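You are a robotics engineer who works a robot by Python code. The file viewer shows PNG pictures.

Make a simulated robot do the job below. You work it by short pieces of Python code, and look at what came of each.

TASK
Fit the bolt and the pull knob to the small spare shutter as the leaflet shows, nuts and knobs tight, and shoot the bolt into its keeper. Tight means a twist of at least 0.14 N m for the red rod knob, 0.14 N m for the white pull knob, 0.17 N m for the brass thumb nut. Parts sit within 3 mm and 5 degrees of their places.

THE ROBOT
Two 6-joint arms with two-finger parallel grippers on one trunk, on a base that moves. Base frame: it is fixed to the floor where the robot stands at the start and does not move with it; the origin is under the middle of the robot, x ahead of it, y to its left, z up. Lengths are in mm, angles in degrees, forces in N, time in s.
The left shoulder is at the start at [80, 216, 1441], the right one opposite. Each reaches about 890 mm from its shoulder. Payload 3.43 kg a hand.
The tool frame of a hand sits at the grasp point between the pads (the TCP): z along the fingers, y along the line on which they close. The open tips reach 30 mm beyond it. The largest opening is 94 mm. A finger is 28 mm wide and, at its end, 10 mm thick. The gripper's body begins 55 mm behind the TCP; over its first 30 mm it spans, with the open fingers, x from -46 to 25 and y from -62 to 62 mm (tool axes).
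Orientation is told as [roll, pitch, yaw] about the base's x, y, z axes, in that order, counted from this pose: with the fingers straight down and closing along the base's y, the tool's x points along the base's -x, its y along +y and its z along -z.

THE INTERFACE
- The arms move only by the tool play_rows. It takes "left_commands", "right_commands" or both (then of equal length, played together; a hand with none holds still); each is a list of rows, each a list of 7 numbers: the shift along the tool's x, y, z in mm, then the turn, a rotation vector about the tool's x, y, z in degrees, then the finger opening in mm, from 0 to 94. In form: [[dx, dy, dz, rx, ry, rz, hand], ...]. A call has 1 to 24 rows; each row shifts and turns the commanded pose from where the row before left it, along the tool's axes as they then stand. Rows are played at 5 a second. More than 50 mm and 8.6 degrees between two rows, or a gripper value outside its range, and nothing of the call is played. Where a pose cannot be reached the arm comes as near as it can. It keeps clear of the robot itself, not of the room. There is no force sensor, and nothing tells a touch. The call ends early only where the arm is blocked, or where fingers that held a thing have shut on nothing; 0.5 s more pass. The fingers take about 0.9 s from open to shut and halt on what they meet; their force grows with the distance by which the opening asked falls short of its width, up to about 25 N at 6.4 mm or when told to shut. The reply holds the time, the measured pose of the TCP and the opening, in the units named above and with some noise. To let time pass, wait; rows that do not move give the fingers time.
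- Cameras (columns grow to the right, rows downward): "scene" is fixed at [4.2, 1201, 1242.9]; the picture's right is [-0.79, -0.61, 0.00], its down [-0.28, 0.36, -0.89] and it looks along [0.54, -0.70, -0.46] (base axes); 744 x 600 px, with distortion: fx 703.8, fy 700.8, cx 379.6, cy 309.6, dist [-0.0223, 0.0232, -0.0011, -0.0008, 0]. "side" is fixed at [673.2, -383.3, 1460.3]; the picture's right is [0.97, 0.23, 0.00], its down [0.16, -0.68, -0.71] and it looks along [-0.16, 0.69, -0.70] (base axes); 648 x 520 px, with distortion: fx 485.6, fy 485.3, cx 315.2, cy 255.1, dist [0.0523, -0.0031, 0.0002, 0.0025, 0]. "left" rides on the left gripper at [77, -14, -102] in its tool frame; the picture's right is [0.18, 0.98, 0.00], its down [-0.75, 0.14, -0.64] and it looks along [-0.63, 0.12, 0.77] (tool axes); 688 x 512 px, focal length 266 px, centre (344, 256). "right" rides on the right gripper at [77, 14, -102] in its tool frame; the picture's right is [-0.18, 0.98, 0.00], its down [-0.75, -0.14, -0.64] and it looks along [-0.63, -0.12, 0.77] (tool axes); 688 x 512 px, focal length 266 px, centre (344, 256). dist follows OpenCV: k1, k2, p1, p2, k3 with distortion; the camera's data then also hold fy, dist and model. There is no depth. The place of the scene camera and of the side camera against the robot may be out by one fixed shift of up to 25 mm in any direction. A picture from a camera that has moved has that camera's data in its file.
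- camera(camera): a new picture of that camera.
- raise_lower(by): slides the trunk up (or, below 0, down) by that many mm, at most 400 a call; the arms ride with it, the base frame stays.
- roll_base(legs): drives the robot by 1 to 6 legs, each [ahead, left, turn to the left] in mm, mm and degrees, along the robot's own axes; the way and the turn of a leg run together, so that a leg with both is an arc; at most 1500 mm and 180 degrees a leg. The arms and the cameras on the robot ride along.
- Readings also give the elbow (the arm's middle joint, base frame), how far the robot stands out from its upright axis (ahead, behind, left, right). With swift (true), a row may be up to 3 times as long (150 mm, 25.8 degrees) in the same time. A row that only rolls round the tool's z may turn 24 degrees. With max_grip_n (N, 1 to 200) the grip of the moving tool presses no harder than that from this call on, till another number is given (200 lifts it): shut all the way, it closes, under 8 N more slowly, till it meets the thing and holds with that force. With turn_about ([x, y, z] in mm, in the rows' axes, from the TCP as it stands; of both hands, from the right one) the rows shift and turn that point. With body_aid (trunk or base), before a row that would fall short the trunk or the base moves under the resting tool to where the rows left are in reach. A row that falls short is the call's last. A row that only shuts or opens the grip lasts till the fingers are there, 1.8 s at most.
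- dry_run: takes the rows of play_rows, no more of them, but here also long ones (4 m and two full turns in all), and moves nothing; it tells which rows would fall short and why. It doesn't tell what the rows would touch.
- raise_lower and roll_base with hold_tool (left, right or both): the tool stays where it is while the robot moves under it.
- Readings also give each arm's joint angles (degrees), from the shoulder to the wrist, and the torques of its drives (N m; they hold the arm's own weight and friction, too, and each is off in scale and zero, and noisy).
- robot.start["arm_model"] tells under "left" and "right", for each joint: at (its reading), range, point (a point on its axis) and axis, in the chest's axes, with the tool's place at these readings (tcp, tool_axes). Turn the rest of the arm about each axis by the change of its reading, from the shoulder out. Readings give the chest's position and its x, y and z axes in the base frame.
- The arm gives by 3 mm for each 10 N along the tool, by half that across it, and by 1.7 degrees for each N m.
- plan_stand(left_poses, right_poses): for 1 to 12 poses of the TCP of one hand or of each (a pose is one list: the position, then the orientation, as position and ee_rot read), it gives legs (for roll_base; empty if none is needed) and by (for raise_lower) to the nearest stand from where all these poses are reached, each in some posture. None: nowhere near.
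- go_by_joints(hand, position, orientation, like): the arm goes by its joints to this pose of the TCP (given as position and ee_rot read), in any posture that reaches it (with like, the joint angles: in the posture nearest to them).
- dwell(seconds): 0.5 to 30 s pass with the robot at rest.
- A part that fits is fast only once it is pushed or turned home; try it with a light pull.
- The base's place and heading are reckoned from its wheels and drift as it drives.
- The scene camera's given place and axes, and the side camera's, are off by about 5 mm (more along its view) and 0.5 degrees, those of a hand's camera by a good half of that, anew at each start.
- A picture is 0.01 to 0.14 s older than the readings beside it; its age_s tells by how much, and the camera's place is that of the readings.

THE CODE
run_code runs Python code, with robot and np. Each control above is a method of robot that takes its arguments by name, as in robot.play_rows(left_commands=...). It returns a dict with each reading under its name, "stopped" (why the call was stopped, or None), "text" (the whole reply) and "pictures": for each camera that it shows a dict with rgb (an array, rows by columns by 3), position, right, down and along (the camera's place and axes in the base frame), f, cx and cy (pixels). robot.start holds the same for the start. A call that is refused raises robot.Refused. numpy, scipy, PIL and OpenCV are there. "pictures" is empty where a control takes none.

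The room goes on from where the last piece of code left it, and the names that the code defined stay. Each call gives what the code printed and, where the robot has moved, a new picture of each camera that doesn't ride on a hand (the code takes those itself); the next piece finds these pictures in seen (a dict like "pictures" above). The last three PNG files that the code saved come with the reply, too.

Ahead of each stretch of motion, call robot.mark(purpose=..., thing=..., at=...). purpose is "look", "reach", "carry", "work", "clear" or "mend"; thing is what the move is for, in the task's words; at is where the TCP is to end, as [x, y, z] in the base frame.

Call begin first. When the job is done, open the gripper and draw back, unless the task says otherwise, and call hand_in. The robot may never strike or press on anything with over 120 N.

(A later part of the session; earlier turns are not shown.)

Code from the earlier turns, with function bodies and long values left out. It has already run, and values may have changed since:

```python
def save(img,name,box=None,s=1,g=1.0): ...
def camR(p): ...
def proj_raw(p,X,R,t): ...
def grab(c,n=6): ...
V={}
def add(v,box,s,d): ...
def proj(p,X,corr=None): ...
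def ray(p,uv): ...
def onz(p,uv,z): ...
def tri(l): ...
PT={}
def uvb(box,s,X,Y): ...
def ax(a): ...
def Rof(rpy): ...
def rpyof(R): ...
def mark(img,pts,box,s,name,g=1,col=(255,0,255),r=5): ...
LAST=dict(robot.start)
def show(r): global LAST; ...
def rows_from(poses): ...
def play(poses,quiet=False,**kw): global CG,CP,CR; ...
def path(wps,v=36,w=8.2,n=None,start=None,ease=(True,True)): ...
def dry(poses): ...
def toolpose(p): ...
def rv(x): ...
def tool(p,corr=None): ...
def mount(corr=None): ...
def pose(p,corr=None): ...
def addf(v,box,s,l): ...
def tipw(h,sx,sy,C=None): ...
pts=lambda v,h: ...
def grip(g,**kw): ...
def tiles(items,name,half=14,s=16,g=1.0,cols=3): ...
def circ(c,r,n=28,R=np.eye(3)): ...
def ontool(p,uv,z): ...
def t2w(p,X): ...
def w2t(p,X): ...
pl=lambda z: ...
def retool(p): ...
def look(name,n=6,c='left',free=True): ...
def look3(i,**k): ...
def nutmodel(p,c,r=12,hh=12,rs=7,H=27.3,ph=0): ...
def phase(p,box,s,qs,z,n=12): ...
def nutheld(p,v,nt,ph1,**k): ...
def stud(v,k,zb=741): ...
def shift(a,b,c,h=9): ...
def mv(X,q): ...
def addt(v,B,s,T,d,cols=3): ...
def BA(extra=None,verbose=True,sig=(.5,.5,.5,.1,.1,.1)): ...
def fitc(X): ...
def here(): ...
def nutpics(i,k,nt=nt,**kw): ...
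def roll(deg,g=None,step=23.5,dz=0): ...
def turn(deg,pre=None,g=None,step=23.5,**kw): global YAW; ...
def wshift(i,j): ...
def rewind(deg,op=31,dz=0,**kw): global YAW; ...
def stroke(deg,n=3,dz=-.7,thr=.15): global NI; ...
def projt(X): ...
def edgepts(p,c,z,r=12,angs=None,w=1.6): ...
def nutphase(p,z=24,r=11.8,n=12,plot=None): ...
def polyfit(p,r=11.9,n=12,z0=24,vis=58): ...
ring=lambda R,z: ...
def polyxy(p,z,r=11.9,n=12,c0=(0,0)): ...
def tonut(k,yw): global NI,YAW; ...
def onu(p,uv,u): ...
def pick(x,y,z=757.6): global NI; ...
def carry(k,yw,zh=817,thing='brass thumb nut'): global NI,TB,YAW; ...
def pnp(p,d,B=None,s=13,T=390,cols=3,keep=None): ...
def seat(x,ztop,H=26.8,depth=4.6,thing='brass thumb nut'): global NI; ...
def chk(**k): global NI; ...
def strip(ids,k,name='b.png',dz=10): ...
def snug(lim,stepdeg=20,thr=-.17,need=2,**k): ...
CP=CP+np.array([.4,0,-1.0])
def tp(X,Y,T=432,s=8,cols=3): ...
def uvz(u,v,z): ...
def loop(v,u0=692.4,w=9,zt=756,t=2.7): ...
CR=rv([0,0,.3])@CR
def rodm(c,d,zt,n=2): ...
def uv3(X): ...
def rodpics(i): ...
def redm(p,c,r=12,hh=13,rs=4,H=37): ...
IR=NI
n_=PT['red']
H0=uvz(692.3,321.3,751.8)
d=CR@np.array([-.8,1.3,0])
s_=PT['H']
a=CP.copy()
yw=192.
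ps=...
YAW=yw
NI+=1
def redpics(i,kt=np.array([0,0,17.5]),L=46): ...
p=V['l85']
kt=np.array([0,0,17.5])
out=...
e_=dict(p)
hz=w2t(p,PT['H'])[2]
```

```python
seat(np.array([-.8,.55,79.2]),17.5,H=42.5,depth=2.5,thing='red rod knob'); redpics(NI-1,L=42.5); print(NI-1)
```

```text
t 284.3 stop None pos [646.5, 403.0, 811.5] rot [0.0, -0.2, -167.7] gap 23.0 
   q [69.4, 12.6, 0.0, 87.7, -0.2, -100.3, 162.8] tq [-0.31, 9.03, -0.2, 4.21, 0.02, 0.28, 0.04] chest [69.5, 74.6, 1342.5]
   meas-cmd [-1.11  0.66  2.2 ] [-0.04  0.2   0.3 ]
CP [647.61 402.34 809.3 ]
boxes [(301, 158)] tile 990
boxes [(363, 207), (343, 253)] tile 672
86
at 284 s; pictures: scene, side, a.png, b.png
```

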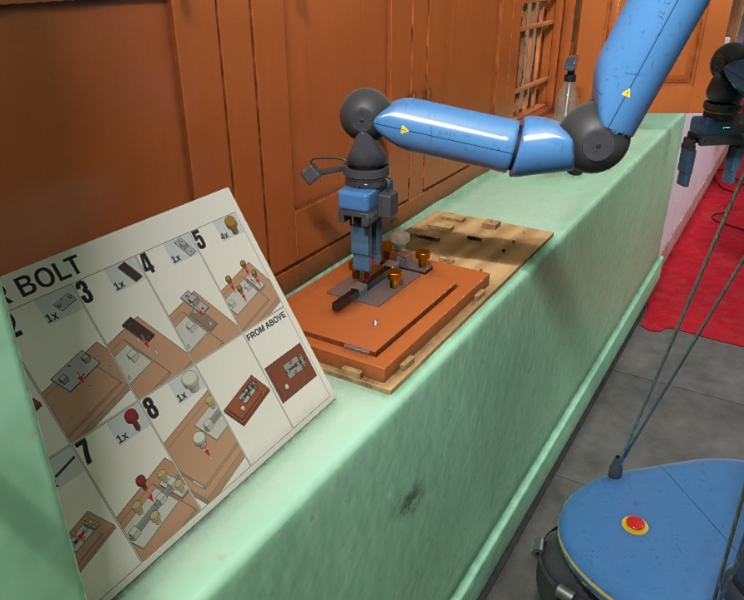

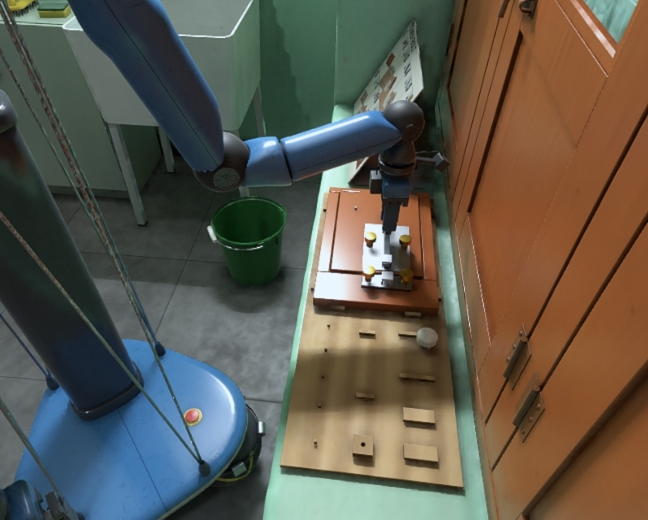

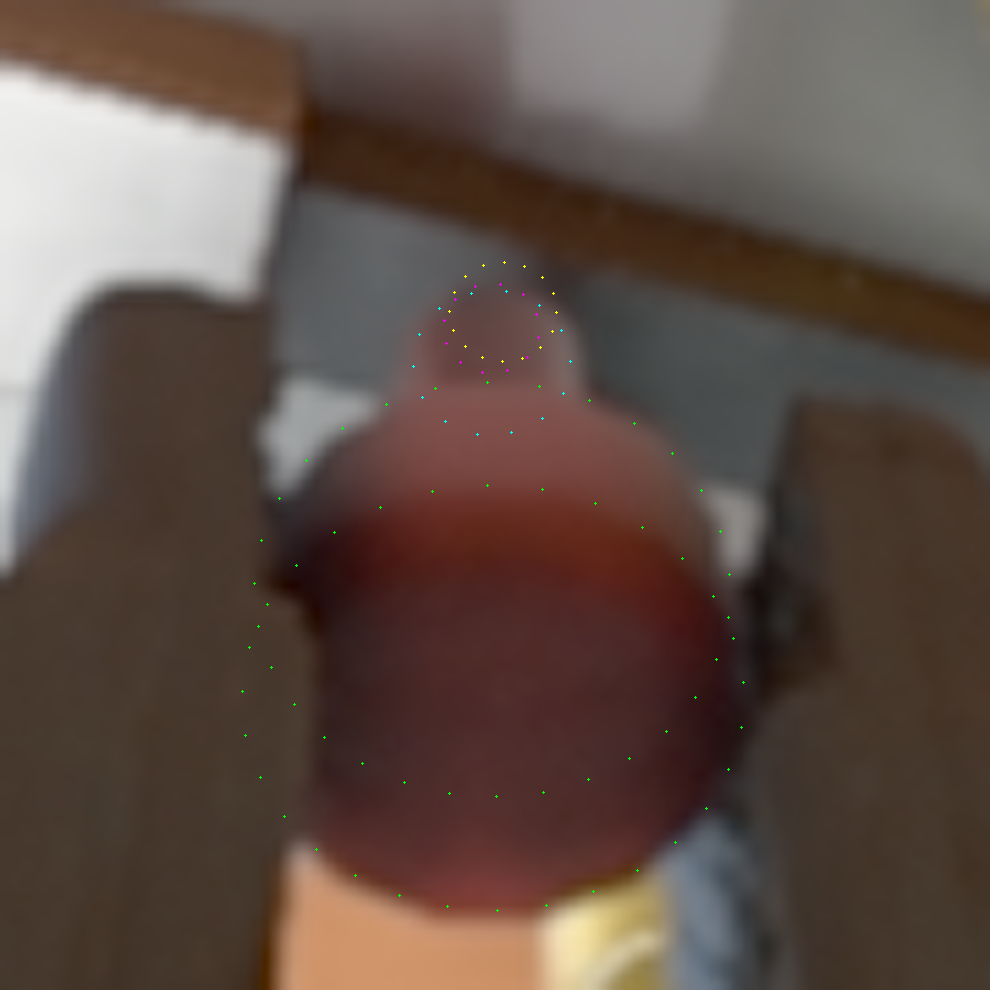

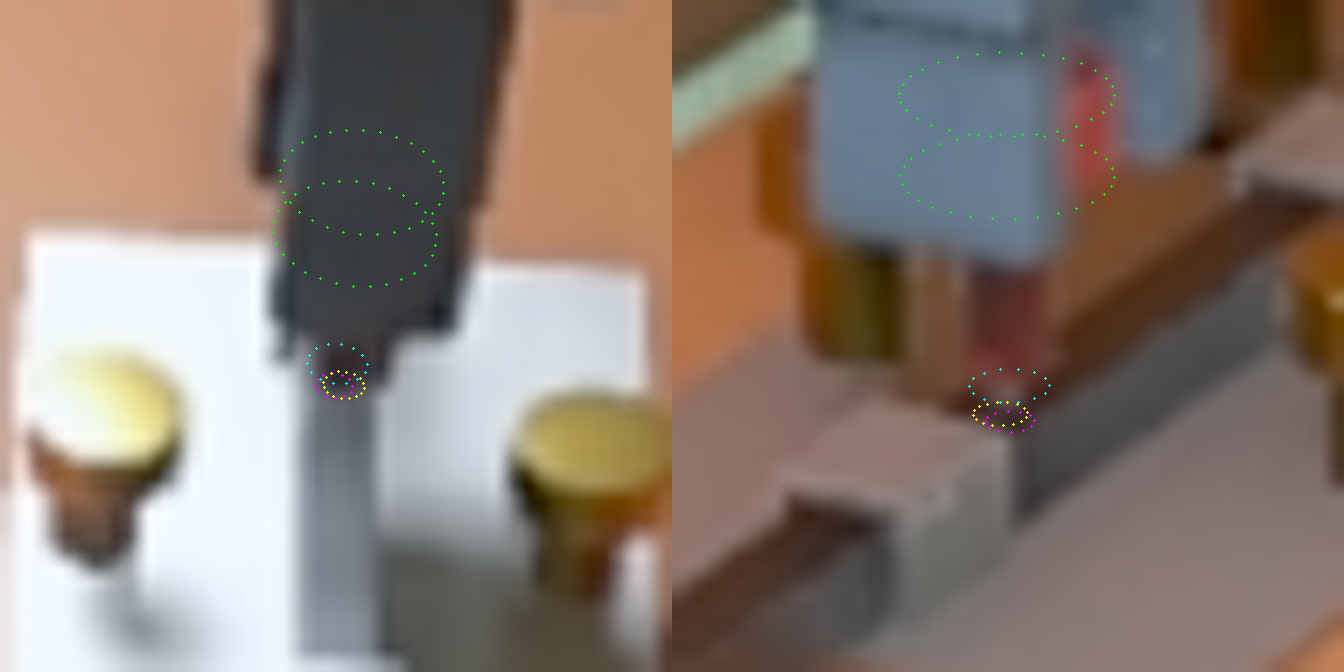

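```python
r=turn(330,pre=[0,0,-1.0]); p=look3(NI,free=False); NI+=1; redpics(NI-1,L=42.5); print(wshift(86,87))
tiles([(V['c%d'%i],proj(V['c%d'%i],PT['H']+[0,0,8])[0],[]) for i in (85,86,87)],'c.png',half=16,s=14,g=.6);
```

```text
t 287.7 stop None pos [647.3, 403.2, 810.4] rot [-0.1, 0.2, -137.8] gap 23.0 
   q [69.3, 12.3, 0.0, 87.9, -0.1, -100.1, -167.1] tq [0.8, 8.59, -0.21, 4.16, 0.06, 0.11, -0.04] chest [69.6, 74.7, 1342.5]
   meas-cmd [-0.31  0.86  2.1 ] [ 0.21 -0.08  0.2 ]
boxes [(301, 158)] tile 990
boxes [(363, 207), (342, 254)] tile 672
[-0.78 -1.52 -0.93]
boxes [(350, 262), (350, 262), (350, 262)] tile 448
at 288 s; pictures: scene, side, a.png, b.png, c.png
```

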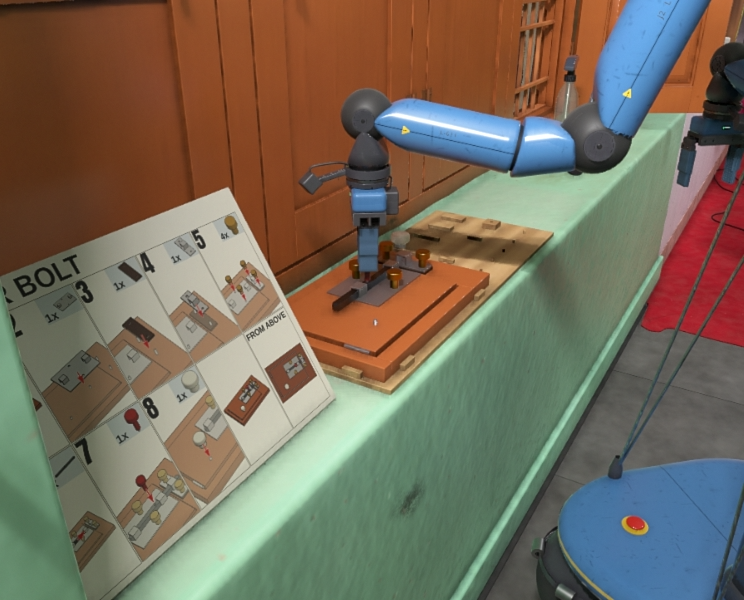

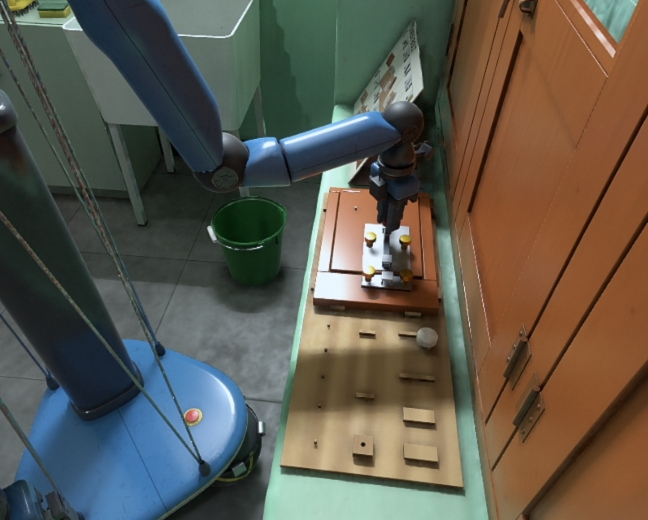

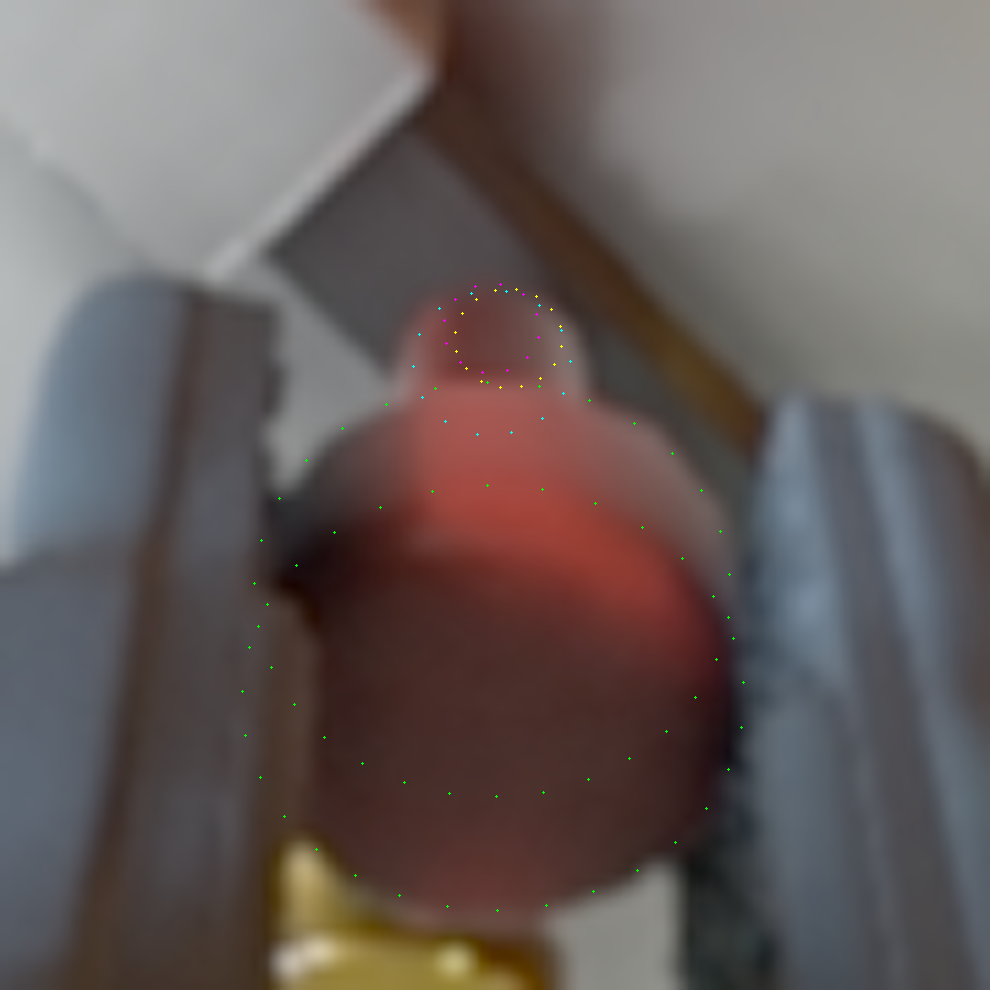

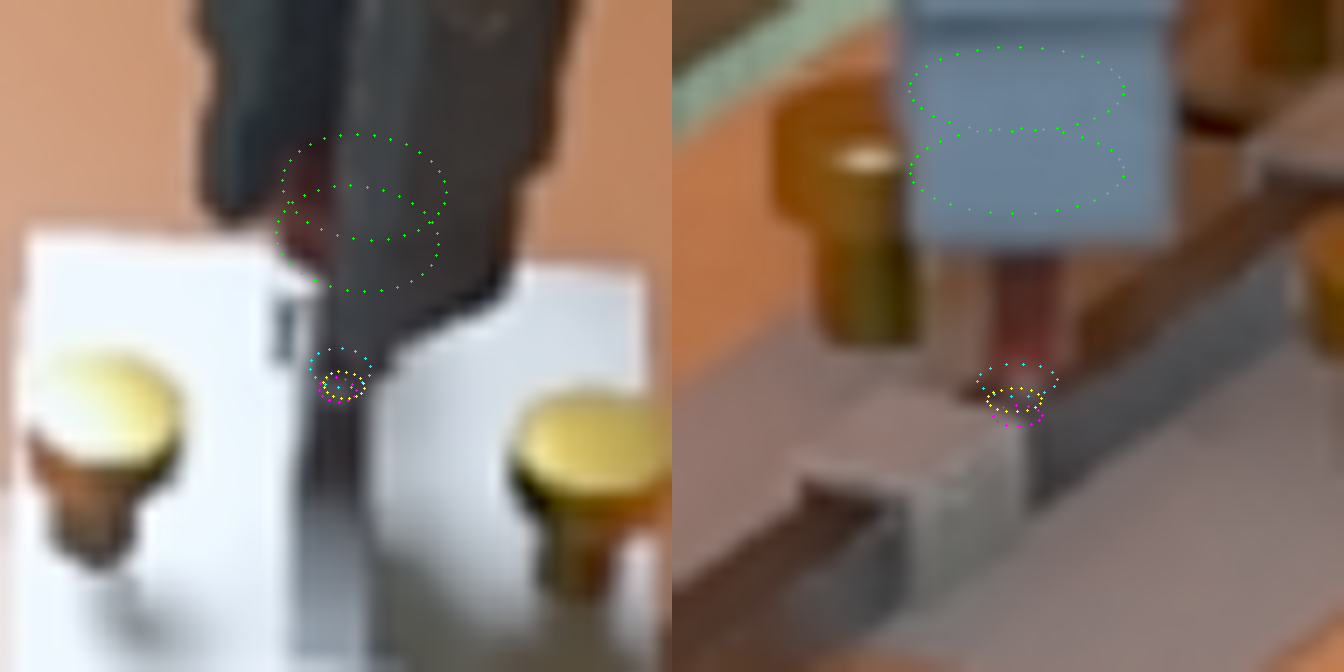

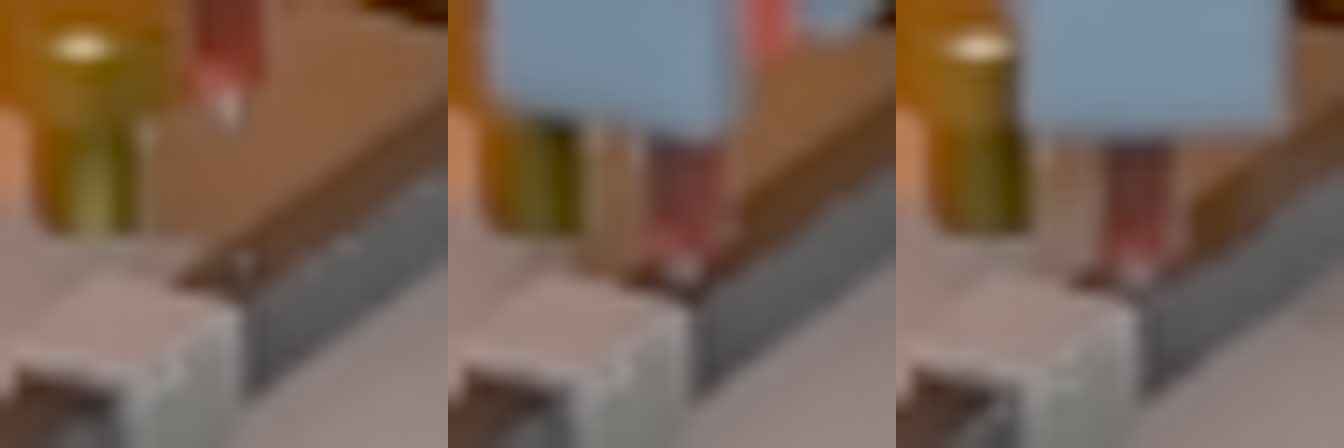

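```python
import inspect
robot.mark(purpose='work',thing='red rod knob',at=[CP[0],CP[1],CP[2]-.6])
rewind(330)
r=turn(330,pre=[0,0,-.3])
p=look3(NI,free=False); i=NI; NI+=1
redpics(i,L=42.5); print(i)
```

```text
t 292.5 stop None pos [646.9, 403.2, 808.3] rot [0.1, -0.2, -167.6] gap 23.0 
   q [69.4, 12.5, 0.0, 87.4, 0.0, -100.2, 162.9] tq [0.22, 10.23, -0.17, 4.67, 0.06, 0.11, -0.03] chest [69.9, 75.0, 1342.5]
   meas-cmd [-0.71  0.86  0.  ] [-0.14  0.17  0.4 ]
t 296.0 stop None pos [647.7, 403.3, 807.7] rot [0.0, -0.2, -137.8] gap 23.0 
   q [69.4, 12.5, 0.0, 87.3, 0.1, -100.0, -167.3] tq [0.31, 10.07, -0.21, 4.31, 0.07, -0.01, -0.02] chest [69.9, 74.9, 1342.5]
   meas-cmd [ 0.09  0.96 -0.3 ] [-0.13  0.15  0.2 ]
boxes [(301, 158)] tile 990
boxes [(363, 208), (342, 255)] tile 672
88
at 296 s; pictures: scene, side, a.png, b.png
```

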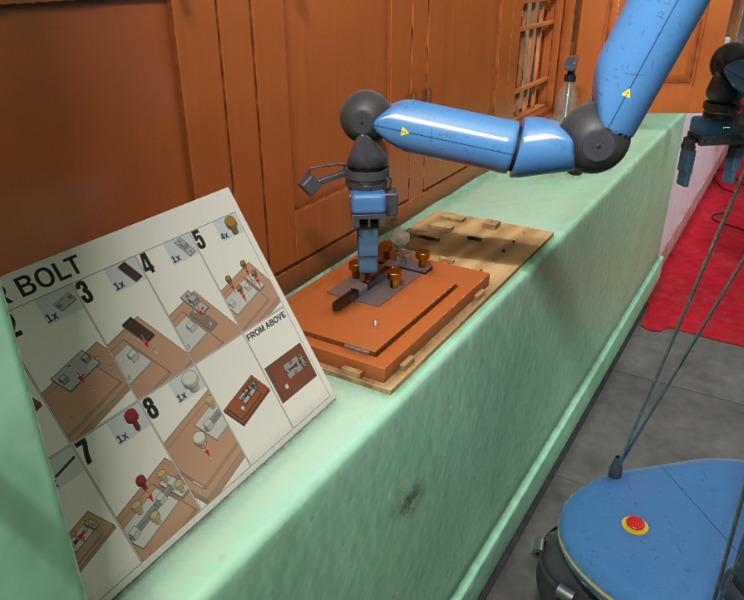

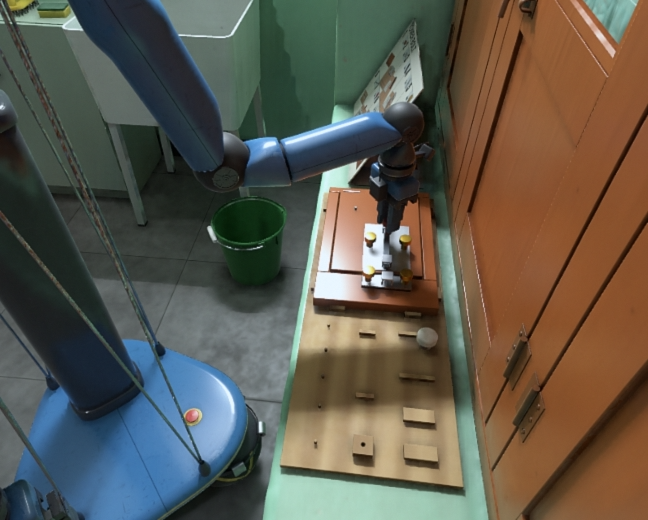

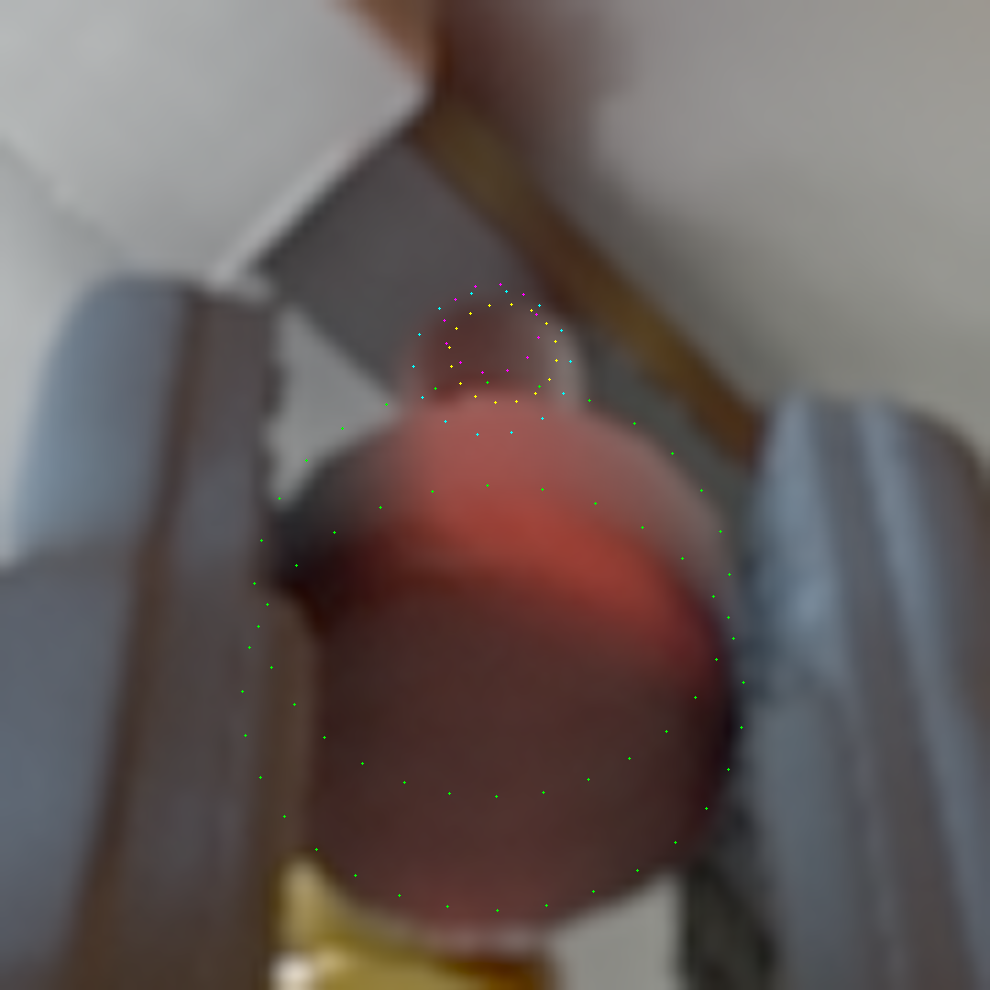

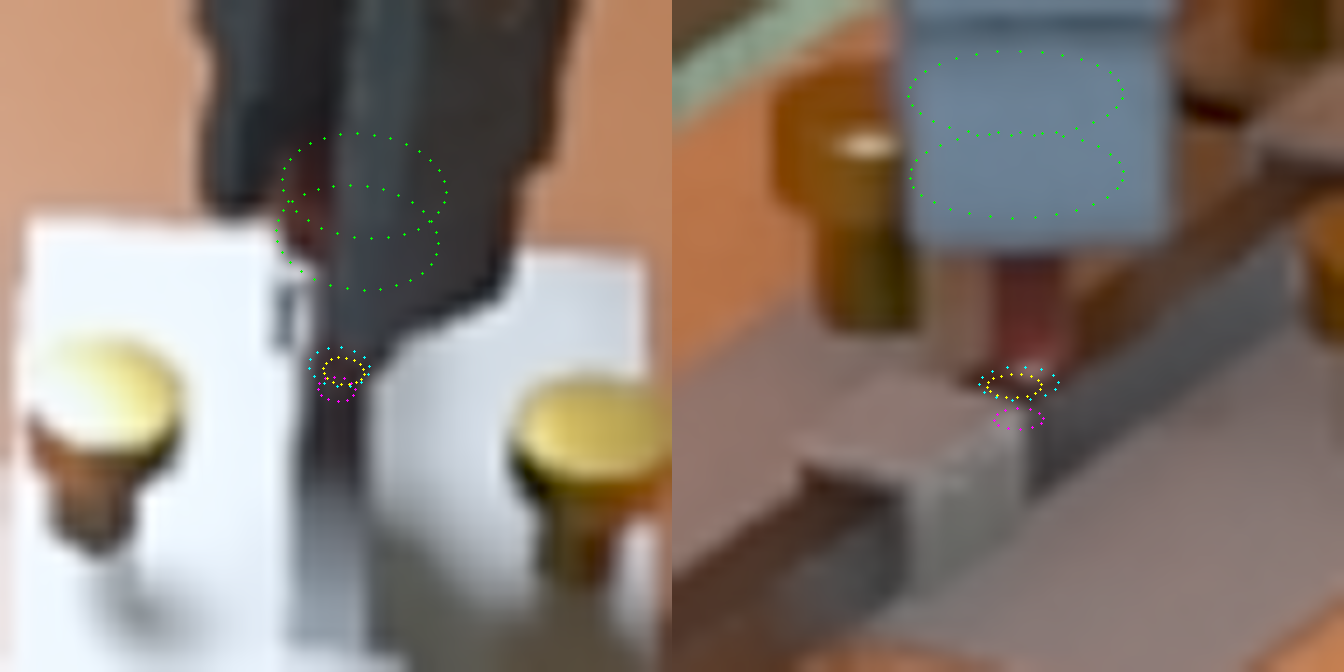

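```python
robot.mark(purpose='work',thing='red rod knob',at=[CP[0],CP[1],CP[2]-.9])
rewind(330)
r=turn(330,pre=[0,0,-.9])
p=look3(NI,free=False); i=NI; NI+=1
redpics(i,L=42.5); print(i, wshift(88,i))
```

```text
t 300.5 stop None pos [645.9, 403.1, 808.8] rot [0.2, -0.1, -167.8] gap 23.1 
   q [69.5, 12.4, 0.0, 87.6, 0.2, -100.1, 162.8] tq [0.15, 10.06, -0.24, 4.67, -0.05, 0.06, -0.02] chest [70.0, 75.0, 1342.5]
   meas-cmd [-1.71  0.76  0.8 ] [-0.22  0.06  0.2 ]
t 304.0 stop None pos [646.3, 403.7, 806.3] rot [-0.1, 0.0, -137.7] gap 23.1 
   q [69.4, 12.3, 0.0, 87.4, -0.1, -99.7, -167.2] tq [-0.01, 9.83, -0.17, 4.66, 0.06, 0.16, 0.01] chest [69.8, 75.1, 1342.5]
   meas-cmd [-1.31  1.36 -0.8 ] [0.07 0.07 0.3 ]
boxes [(301, 158)] tile 990
boxes [(362, 208), (343, 256)] tile 672
89 [-0.73 -0.5  -0.8 ]
at 304 s; pictures: scene, side, a.png, b.png
```

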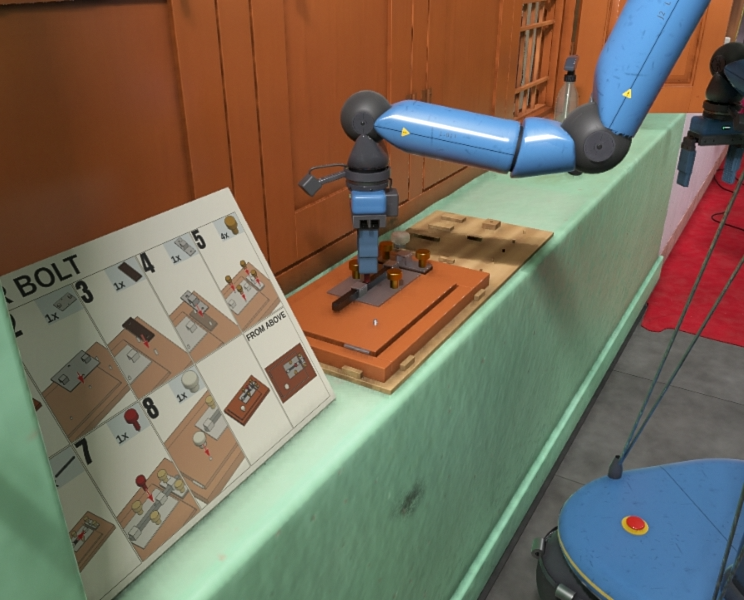

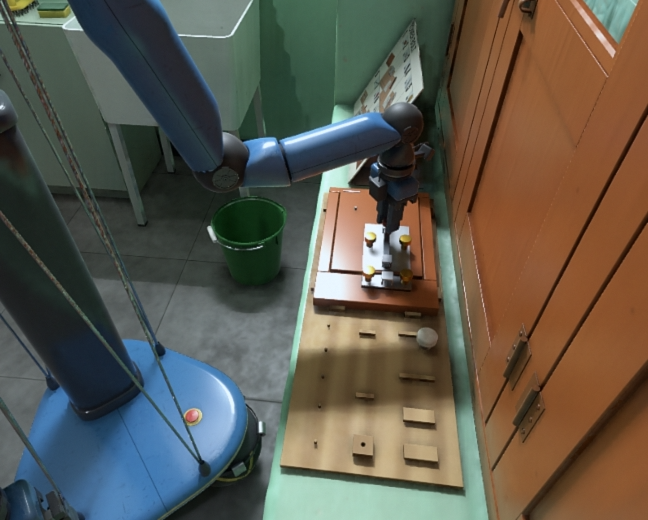

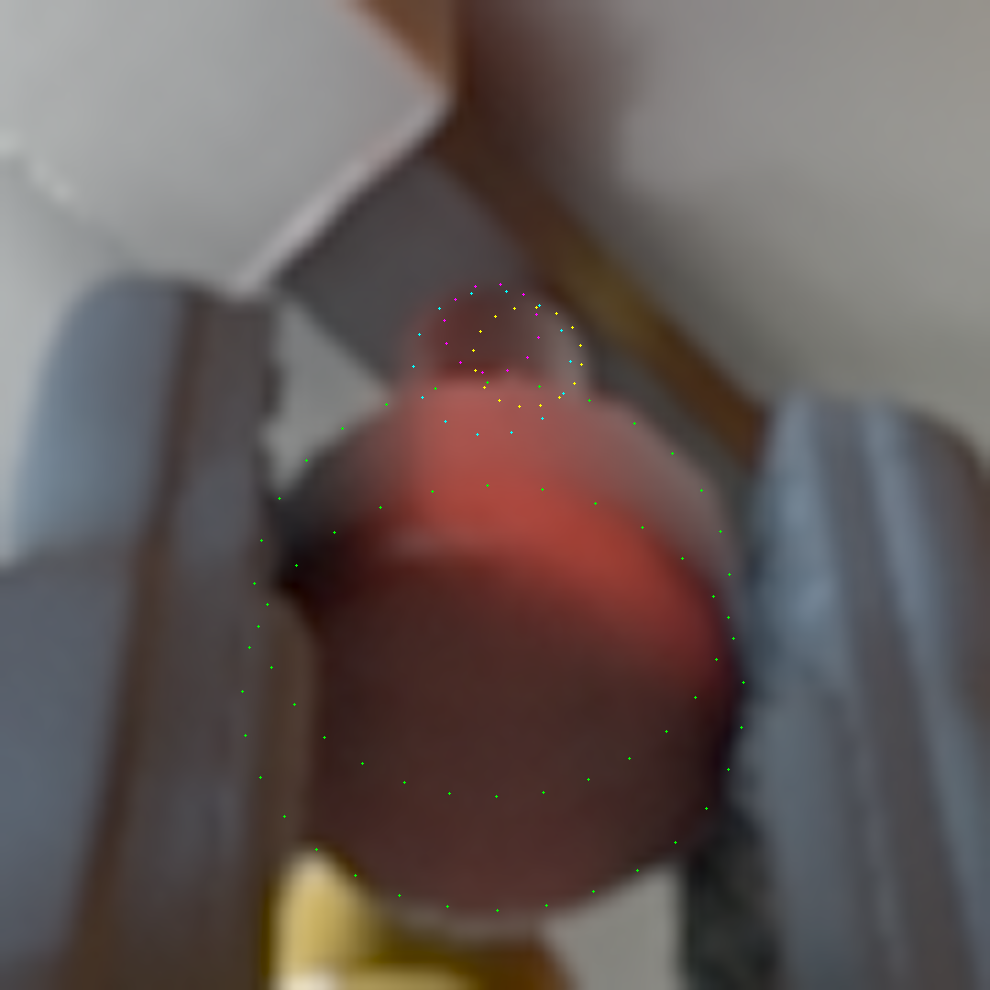

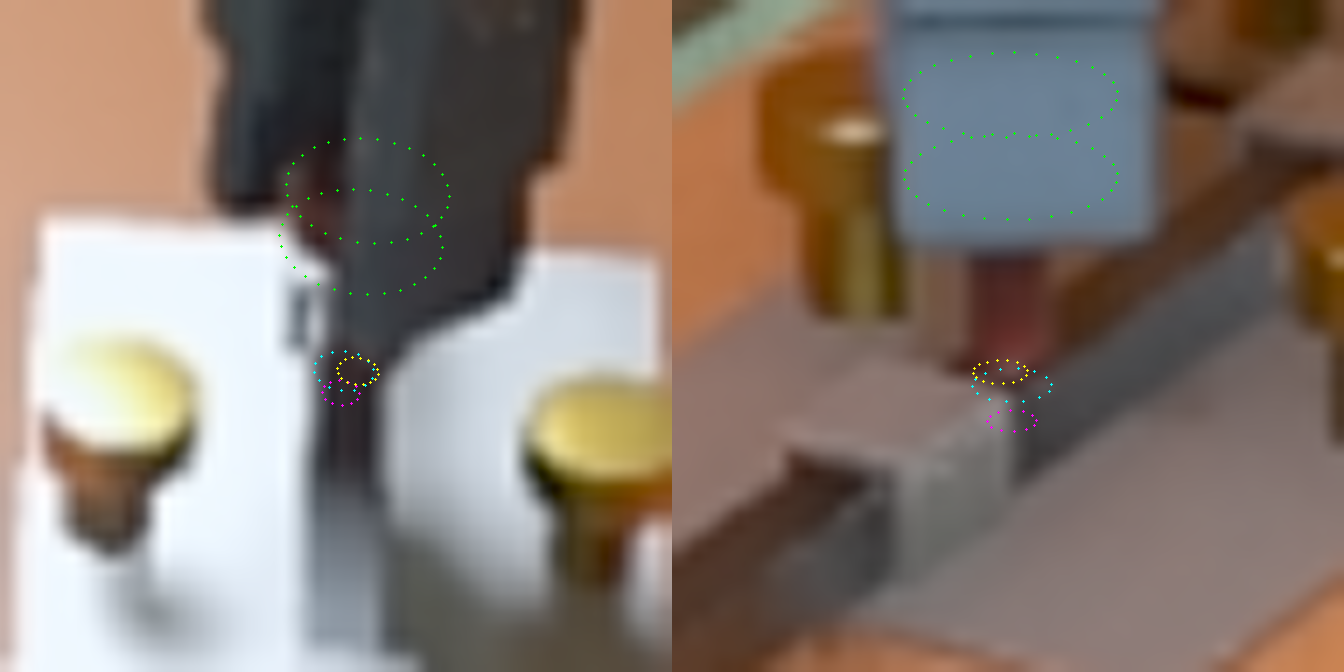

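```python
robot.mark(purpose='work',thing='red rod knob',at=[CP[0],CP[1],CP[2]-.9])
rewind(330)
r=turn(330,pre=[0,0,-.9])
p=look3(NI,free=False); i=NI; NI+=1
redpics(i,L=42.5); print(i, wshift(88,i))
```

```text
t 308.5 stop None pos [646.1, 403.9, 806.6] rot [-0.1, -0.1, -167.6] gap 23.1 
   q [69.4, 12.4, 0.0, 87.3, 0.0, -99.8, 162.9] tq [0.27, 10.02, -0.29, 4.77, 0.01, 0.09, -0.03] chest [70.0, 75.0, 1342.5]
   meas-cmd [-1.51  1.56 -0.5 ] [0.08 0.12 0.4 ]
t 312.0 stop None pos [648.2, 402.1, 805.5] rot [-0.2, -0.1, -137.6] gap 23.1 
   q [69.3, 12.5, 0.0, 87.0, -0.1, -99.6, -167.1] tq [0.4, 10.64, -0.19, 4.93, 0.05, 0.02, 0.03] chest [70.7, 74.9, 1340.6]
   meas-cmd [ 0.59 -0.24 -0.7 ] [0.08 0.21 0.4 ]
boxes [(301, 158)] tile 990
boxes [(363, 209), (342, 256)] tile 672
90 [-0.34  0.7  -1.78]
at 312 s; pictures: scene, side, a.png, b.png
```

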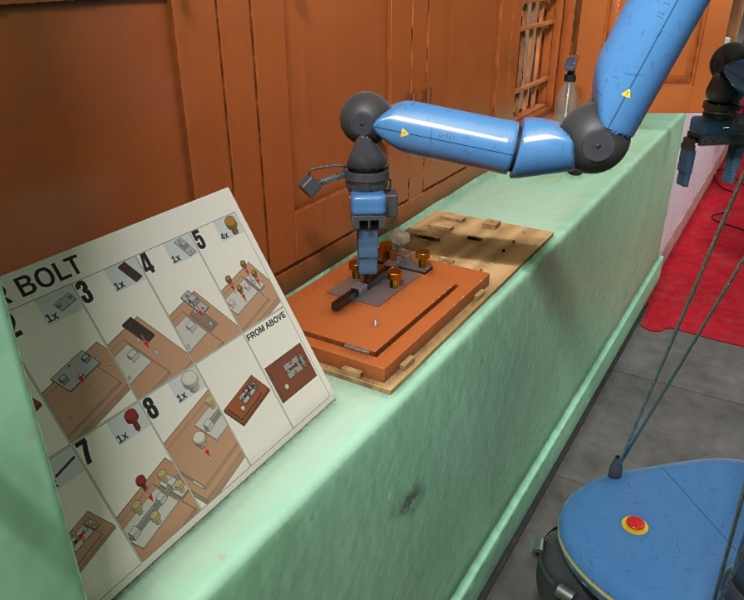

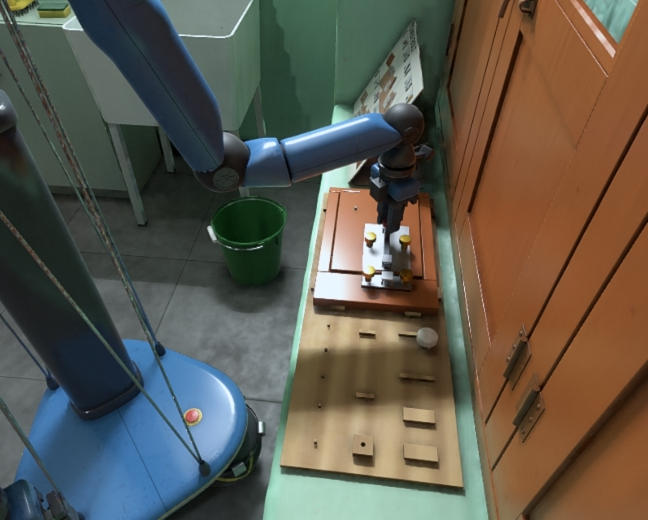

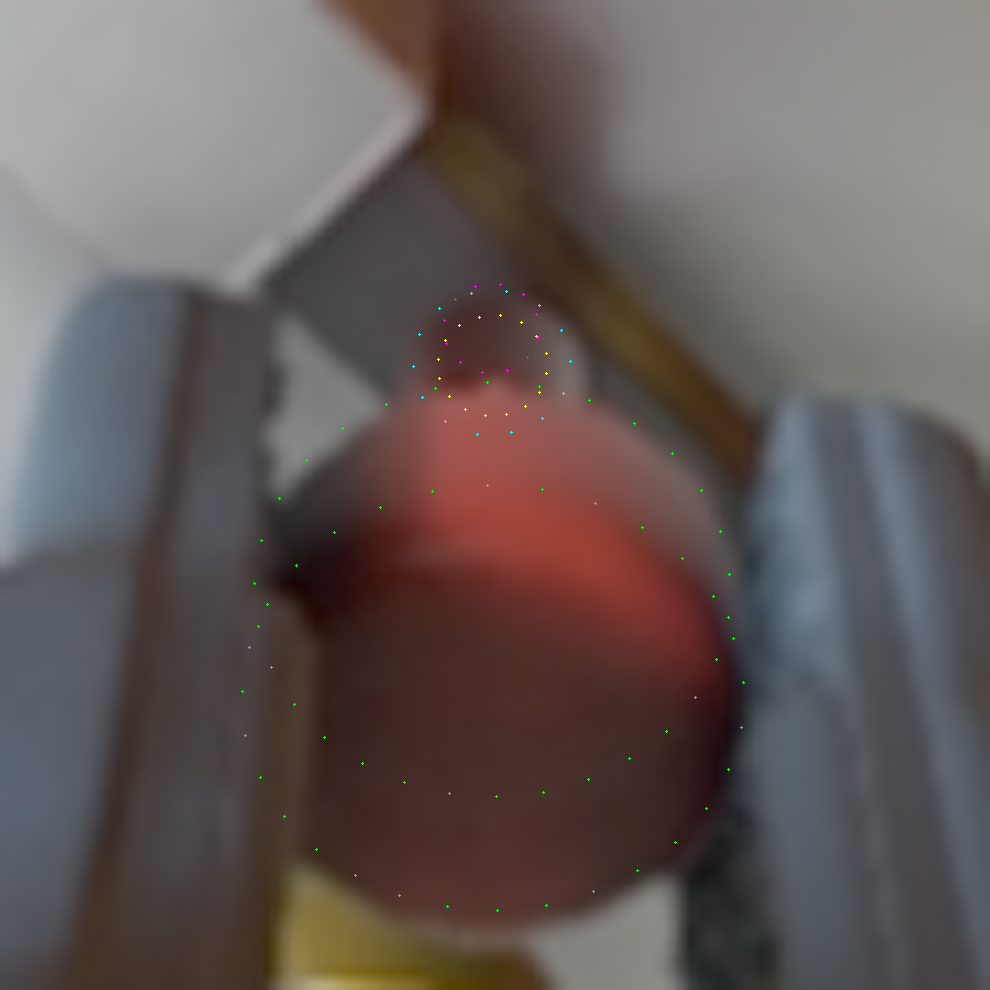

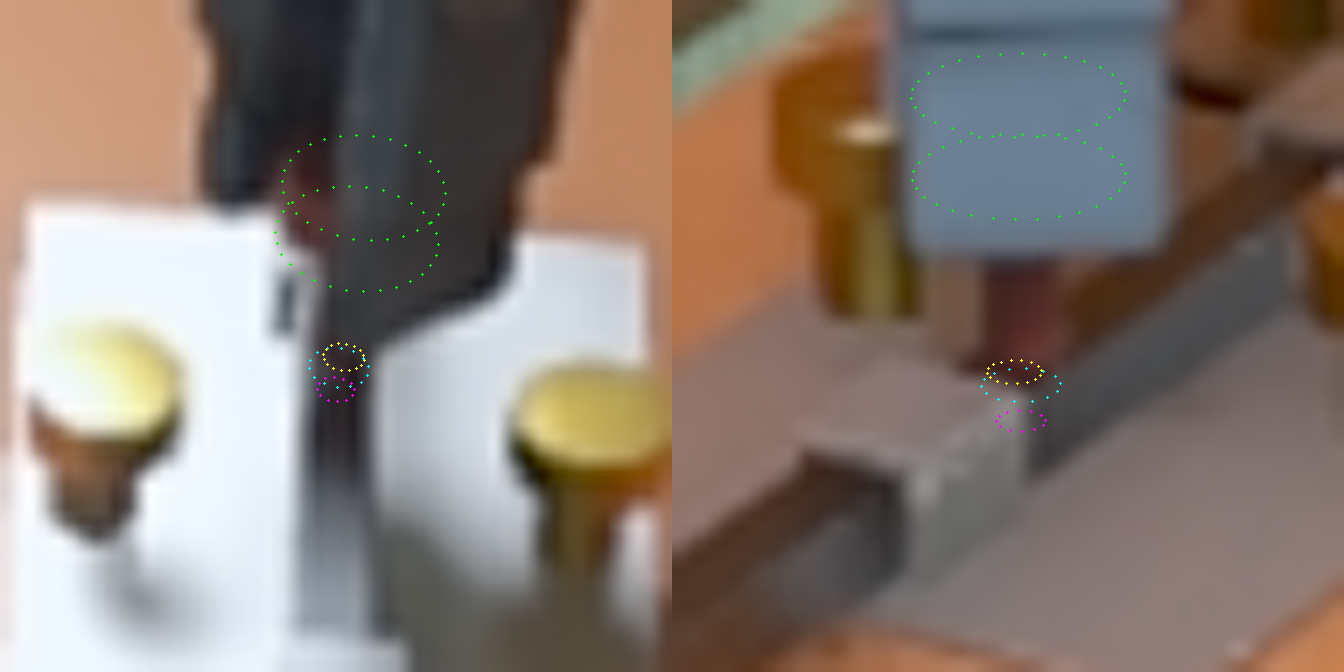

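```python
robot.mark(purpose='work',thing='red rod knob',at=[CP[0],CP[1],CP[2]-.3])
rewind(300)
r=turn(100,pre=[0,0,-.3])
def snug2(lim,stepdeg=20,thr=-.15,need=2):
    hits=0
    while YAW-stepdeg>=lim-.01 and hits<need:
        r=turn(stepdeg if not hits else 12,step=7 if not hits else 4)
        if r['left_joint torques'][6]<thr: hits+=1
    print('hits',hits,'YAW',YAW); return hits
if r['left_joint torques'][6]>-.15: snug2(-40)
p=look3(NI,free=False); i=NI; NI+=1
redpics(i,L=42.5); print(i)
```

```text
t 316.5 stop None pos [648.4, 402.1, 805.5] rot [0.0, -0.1, 162.2] gap 23.1 
   q [69.3, 12.5, 0.0, 87.0, -0.1, -99.6, 132.8] tq [0.34, 10.35, -0.25, 4.49, 0.08, -0.06, -0.01] chest [70.5, 74.8, 1340.6]
   meas-cmd [ 0.79 -0.24 -0.7 ] [0.03 0.1  0.2 ]
t 318.1 stop None pos [648.6, 401.8, 805.2] rot [0.1, 0.2, 62.2] gap 23.1 
   q [69.3, 12.6, 0.0, 86.7, 0.0, -99.6, 32.8] tq [-0.22, 9.77, -0.12, 4.32, -0.02, -0.16, -0.14] chest [70.4, 74.6, 1340.6]
   meas-cmd [ 0.99 -0.54 -0.7 ] [-0.13  0.18  0.2 ]
t 319.0 stop None pos [646.4, 401.2, 806.8] rot [-0.2, 0.0, 42.7] gap 23.1 
   q [69.4, 12.3, 0.0, 87.1, 0.2, -99.3, 13.2] tq [0.93, 8.34, -0.19, 4.39, -0.14, -0.75, -0.3] chest [70.6, 74.6, 1340.6]
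   meas-cmd [-1.21 -1.14  0.9 ] [-0.15 -0.13  0.7 ]
t 319.8 stop None pos [646.4, 401.3, 806.7] rot [-0.3, 0.2, 30.8] gap 23.2 
   q [69.5, 12.6, 0.0, 86.8, 0.4, -99.6, 1.3] tq [1.37, 9.59, -0.24, 4.14, -0.34, -0.36, -0.27] chest [70.8, 74.4, 1340.6]
   meas-cmd [-1.21 -1.04  0.8 ] [-0.36  0.02  0.8 ]
hits 2 YAW 30.0
boxes [(301, 158)] tile 990
boxes [(362, 209), (343, 256)] tile 672
91
at 320 s; pictures: scene, side, a.png, b.png
```

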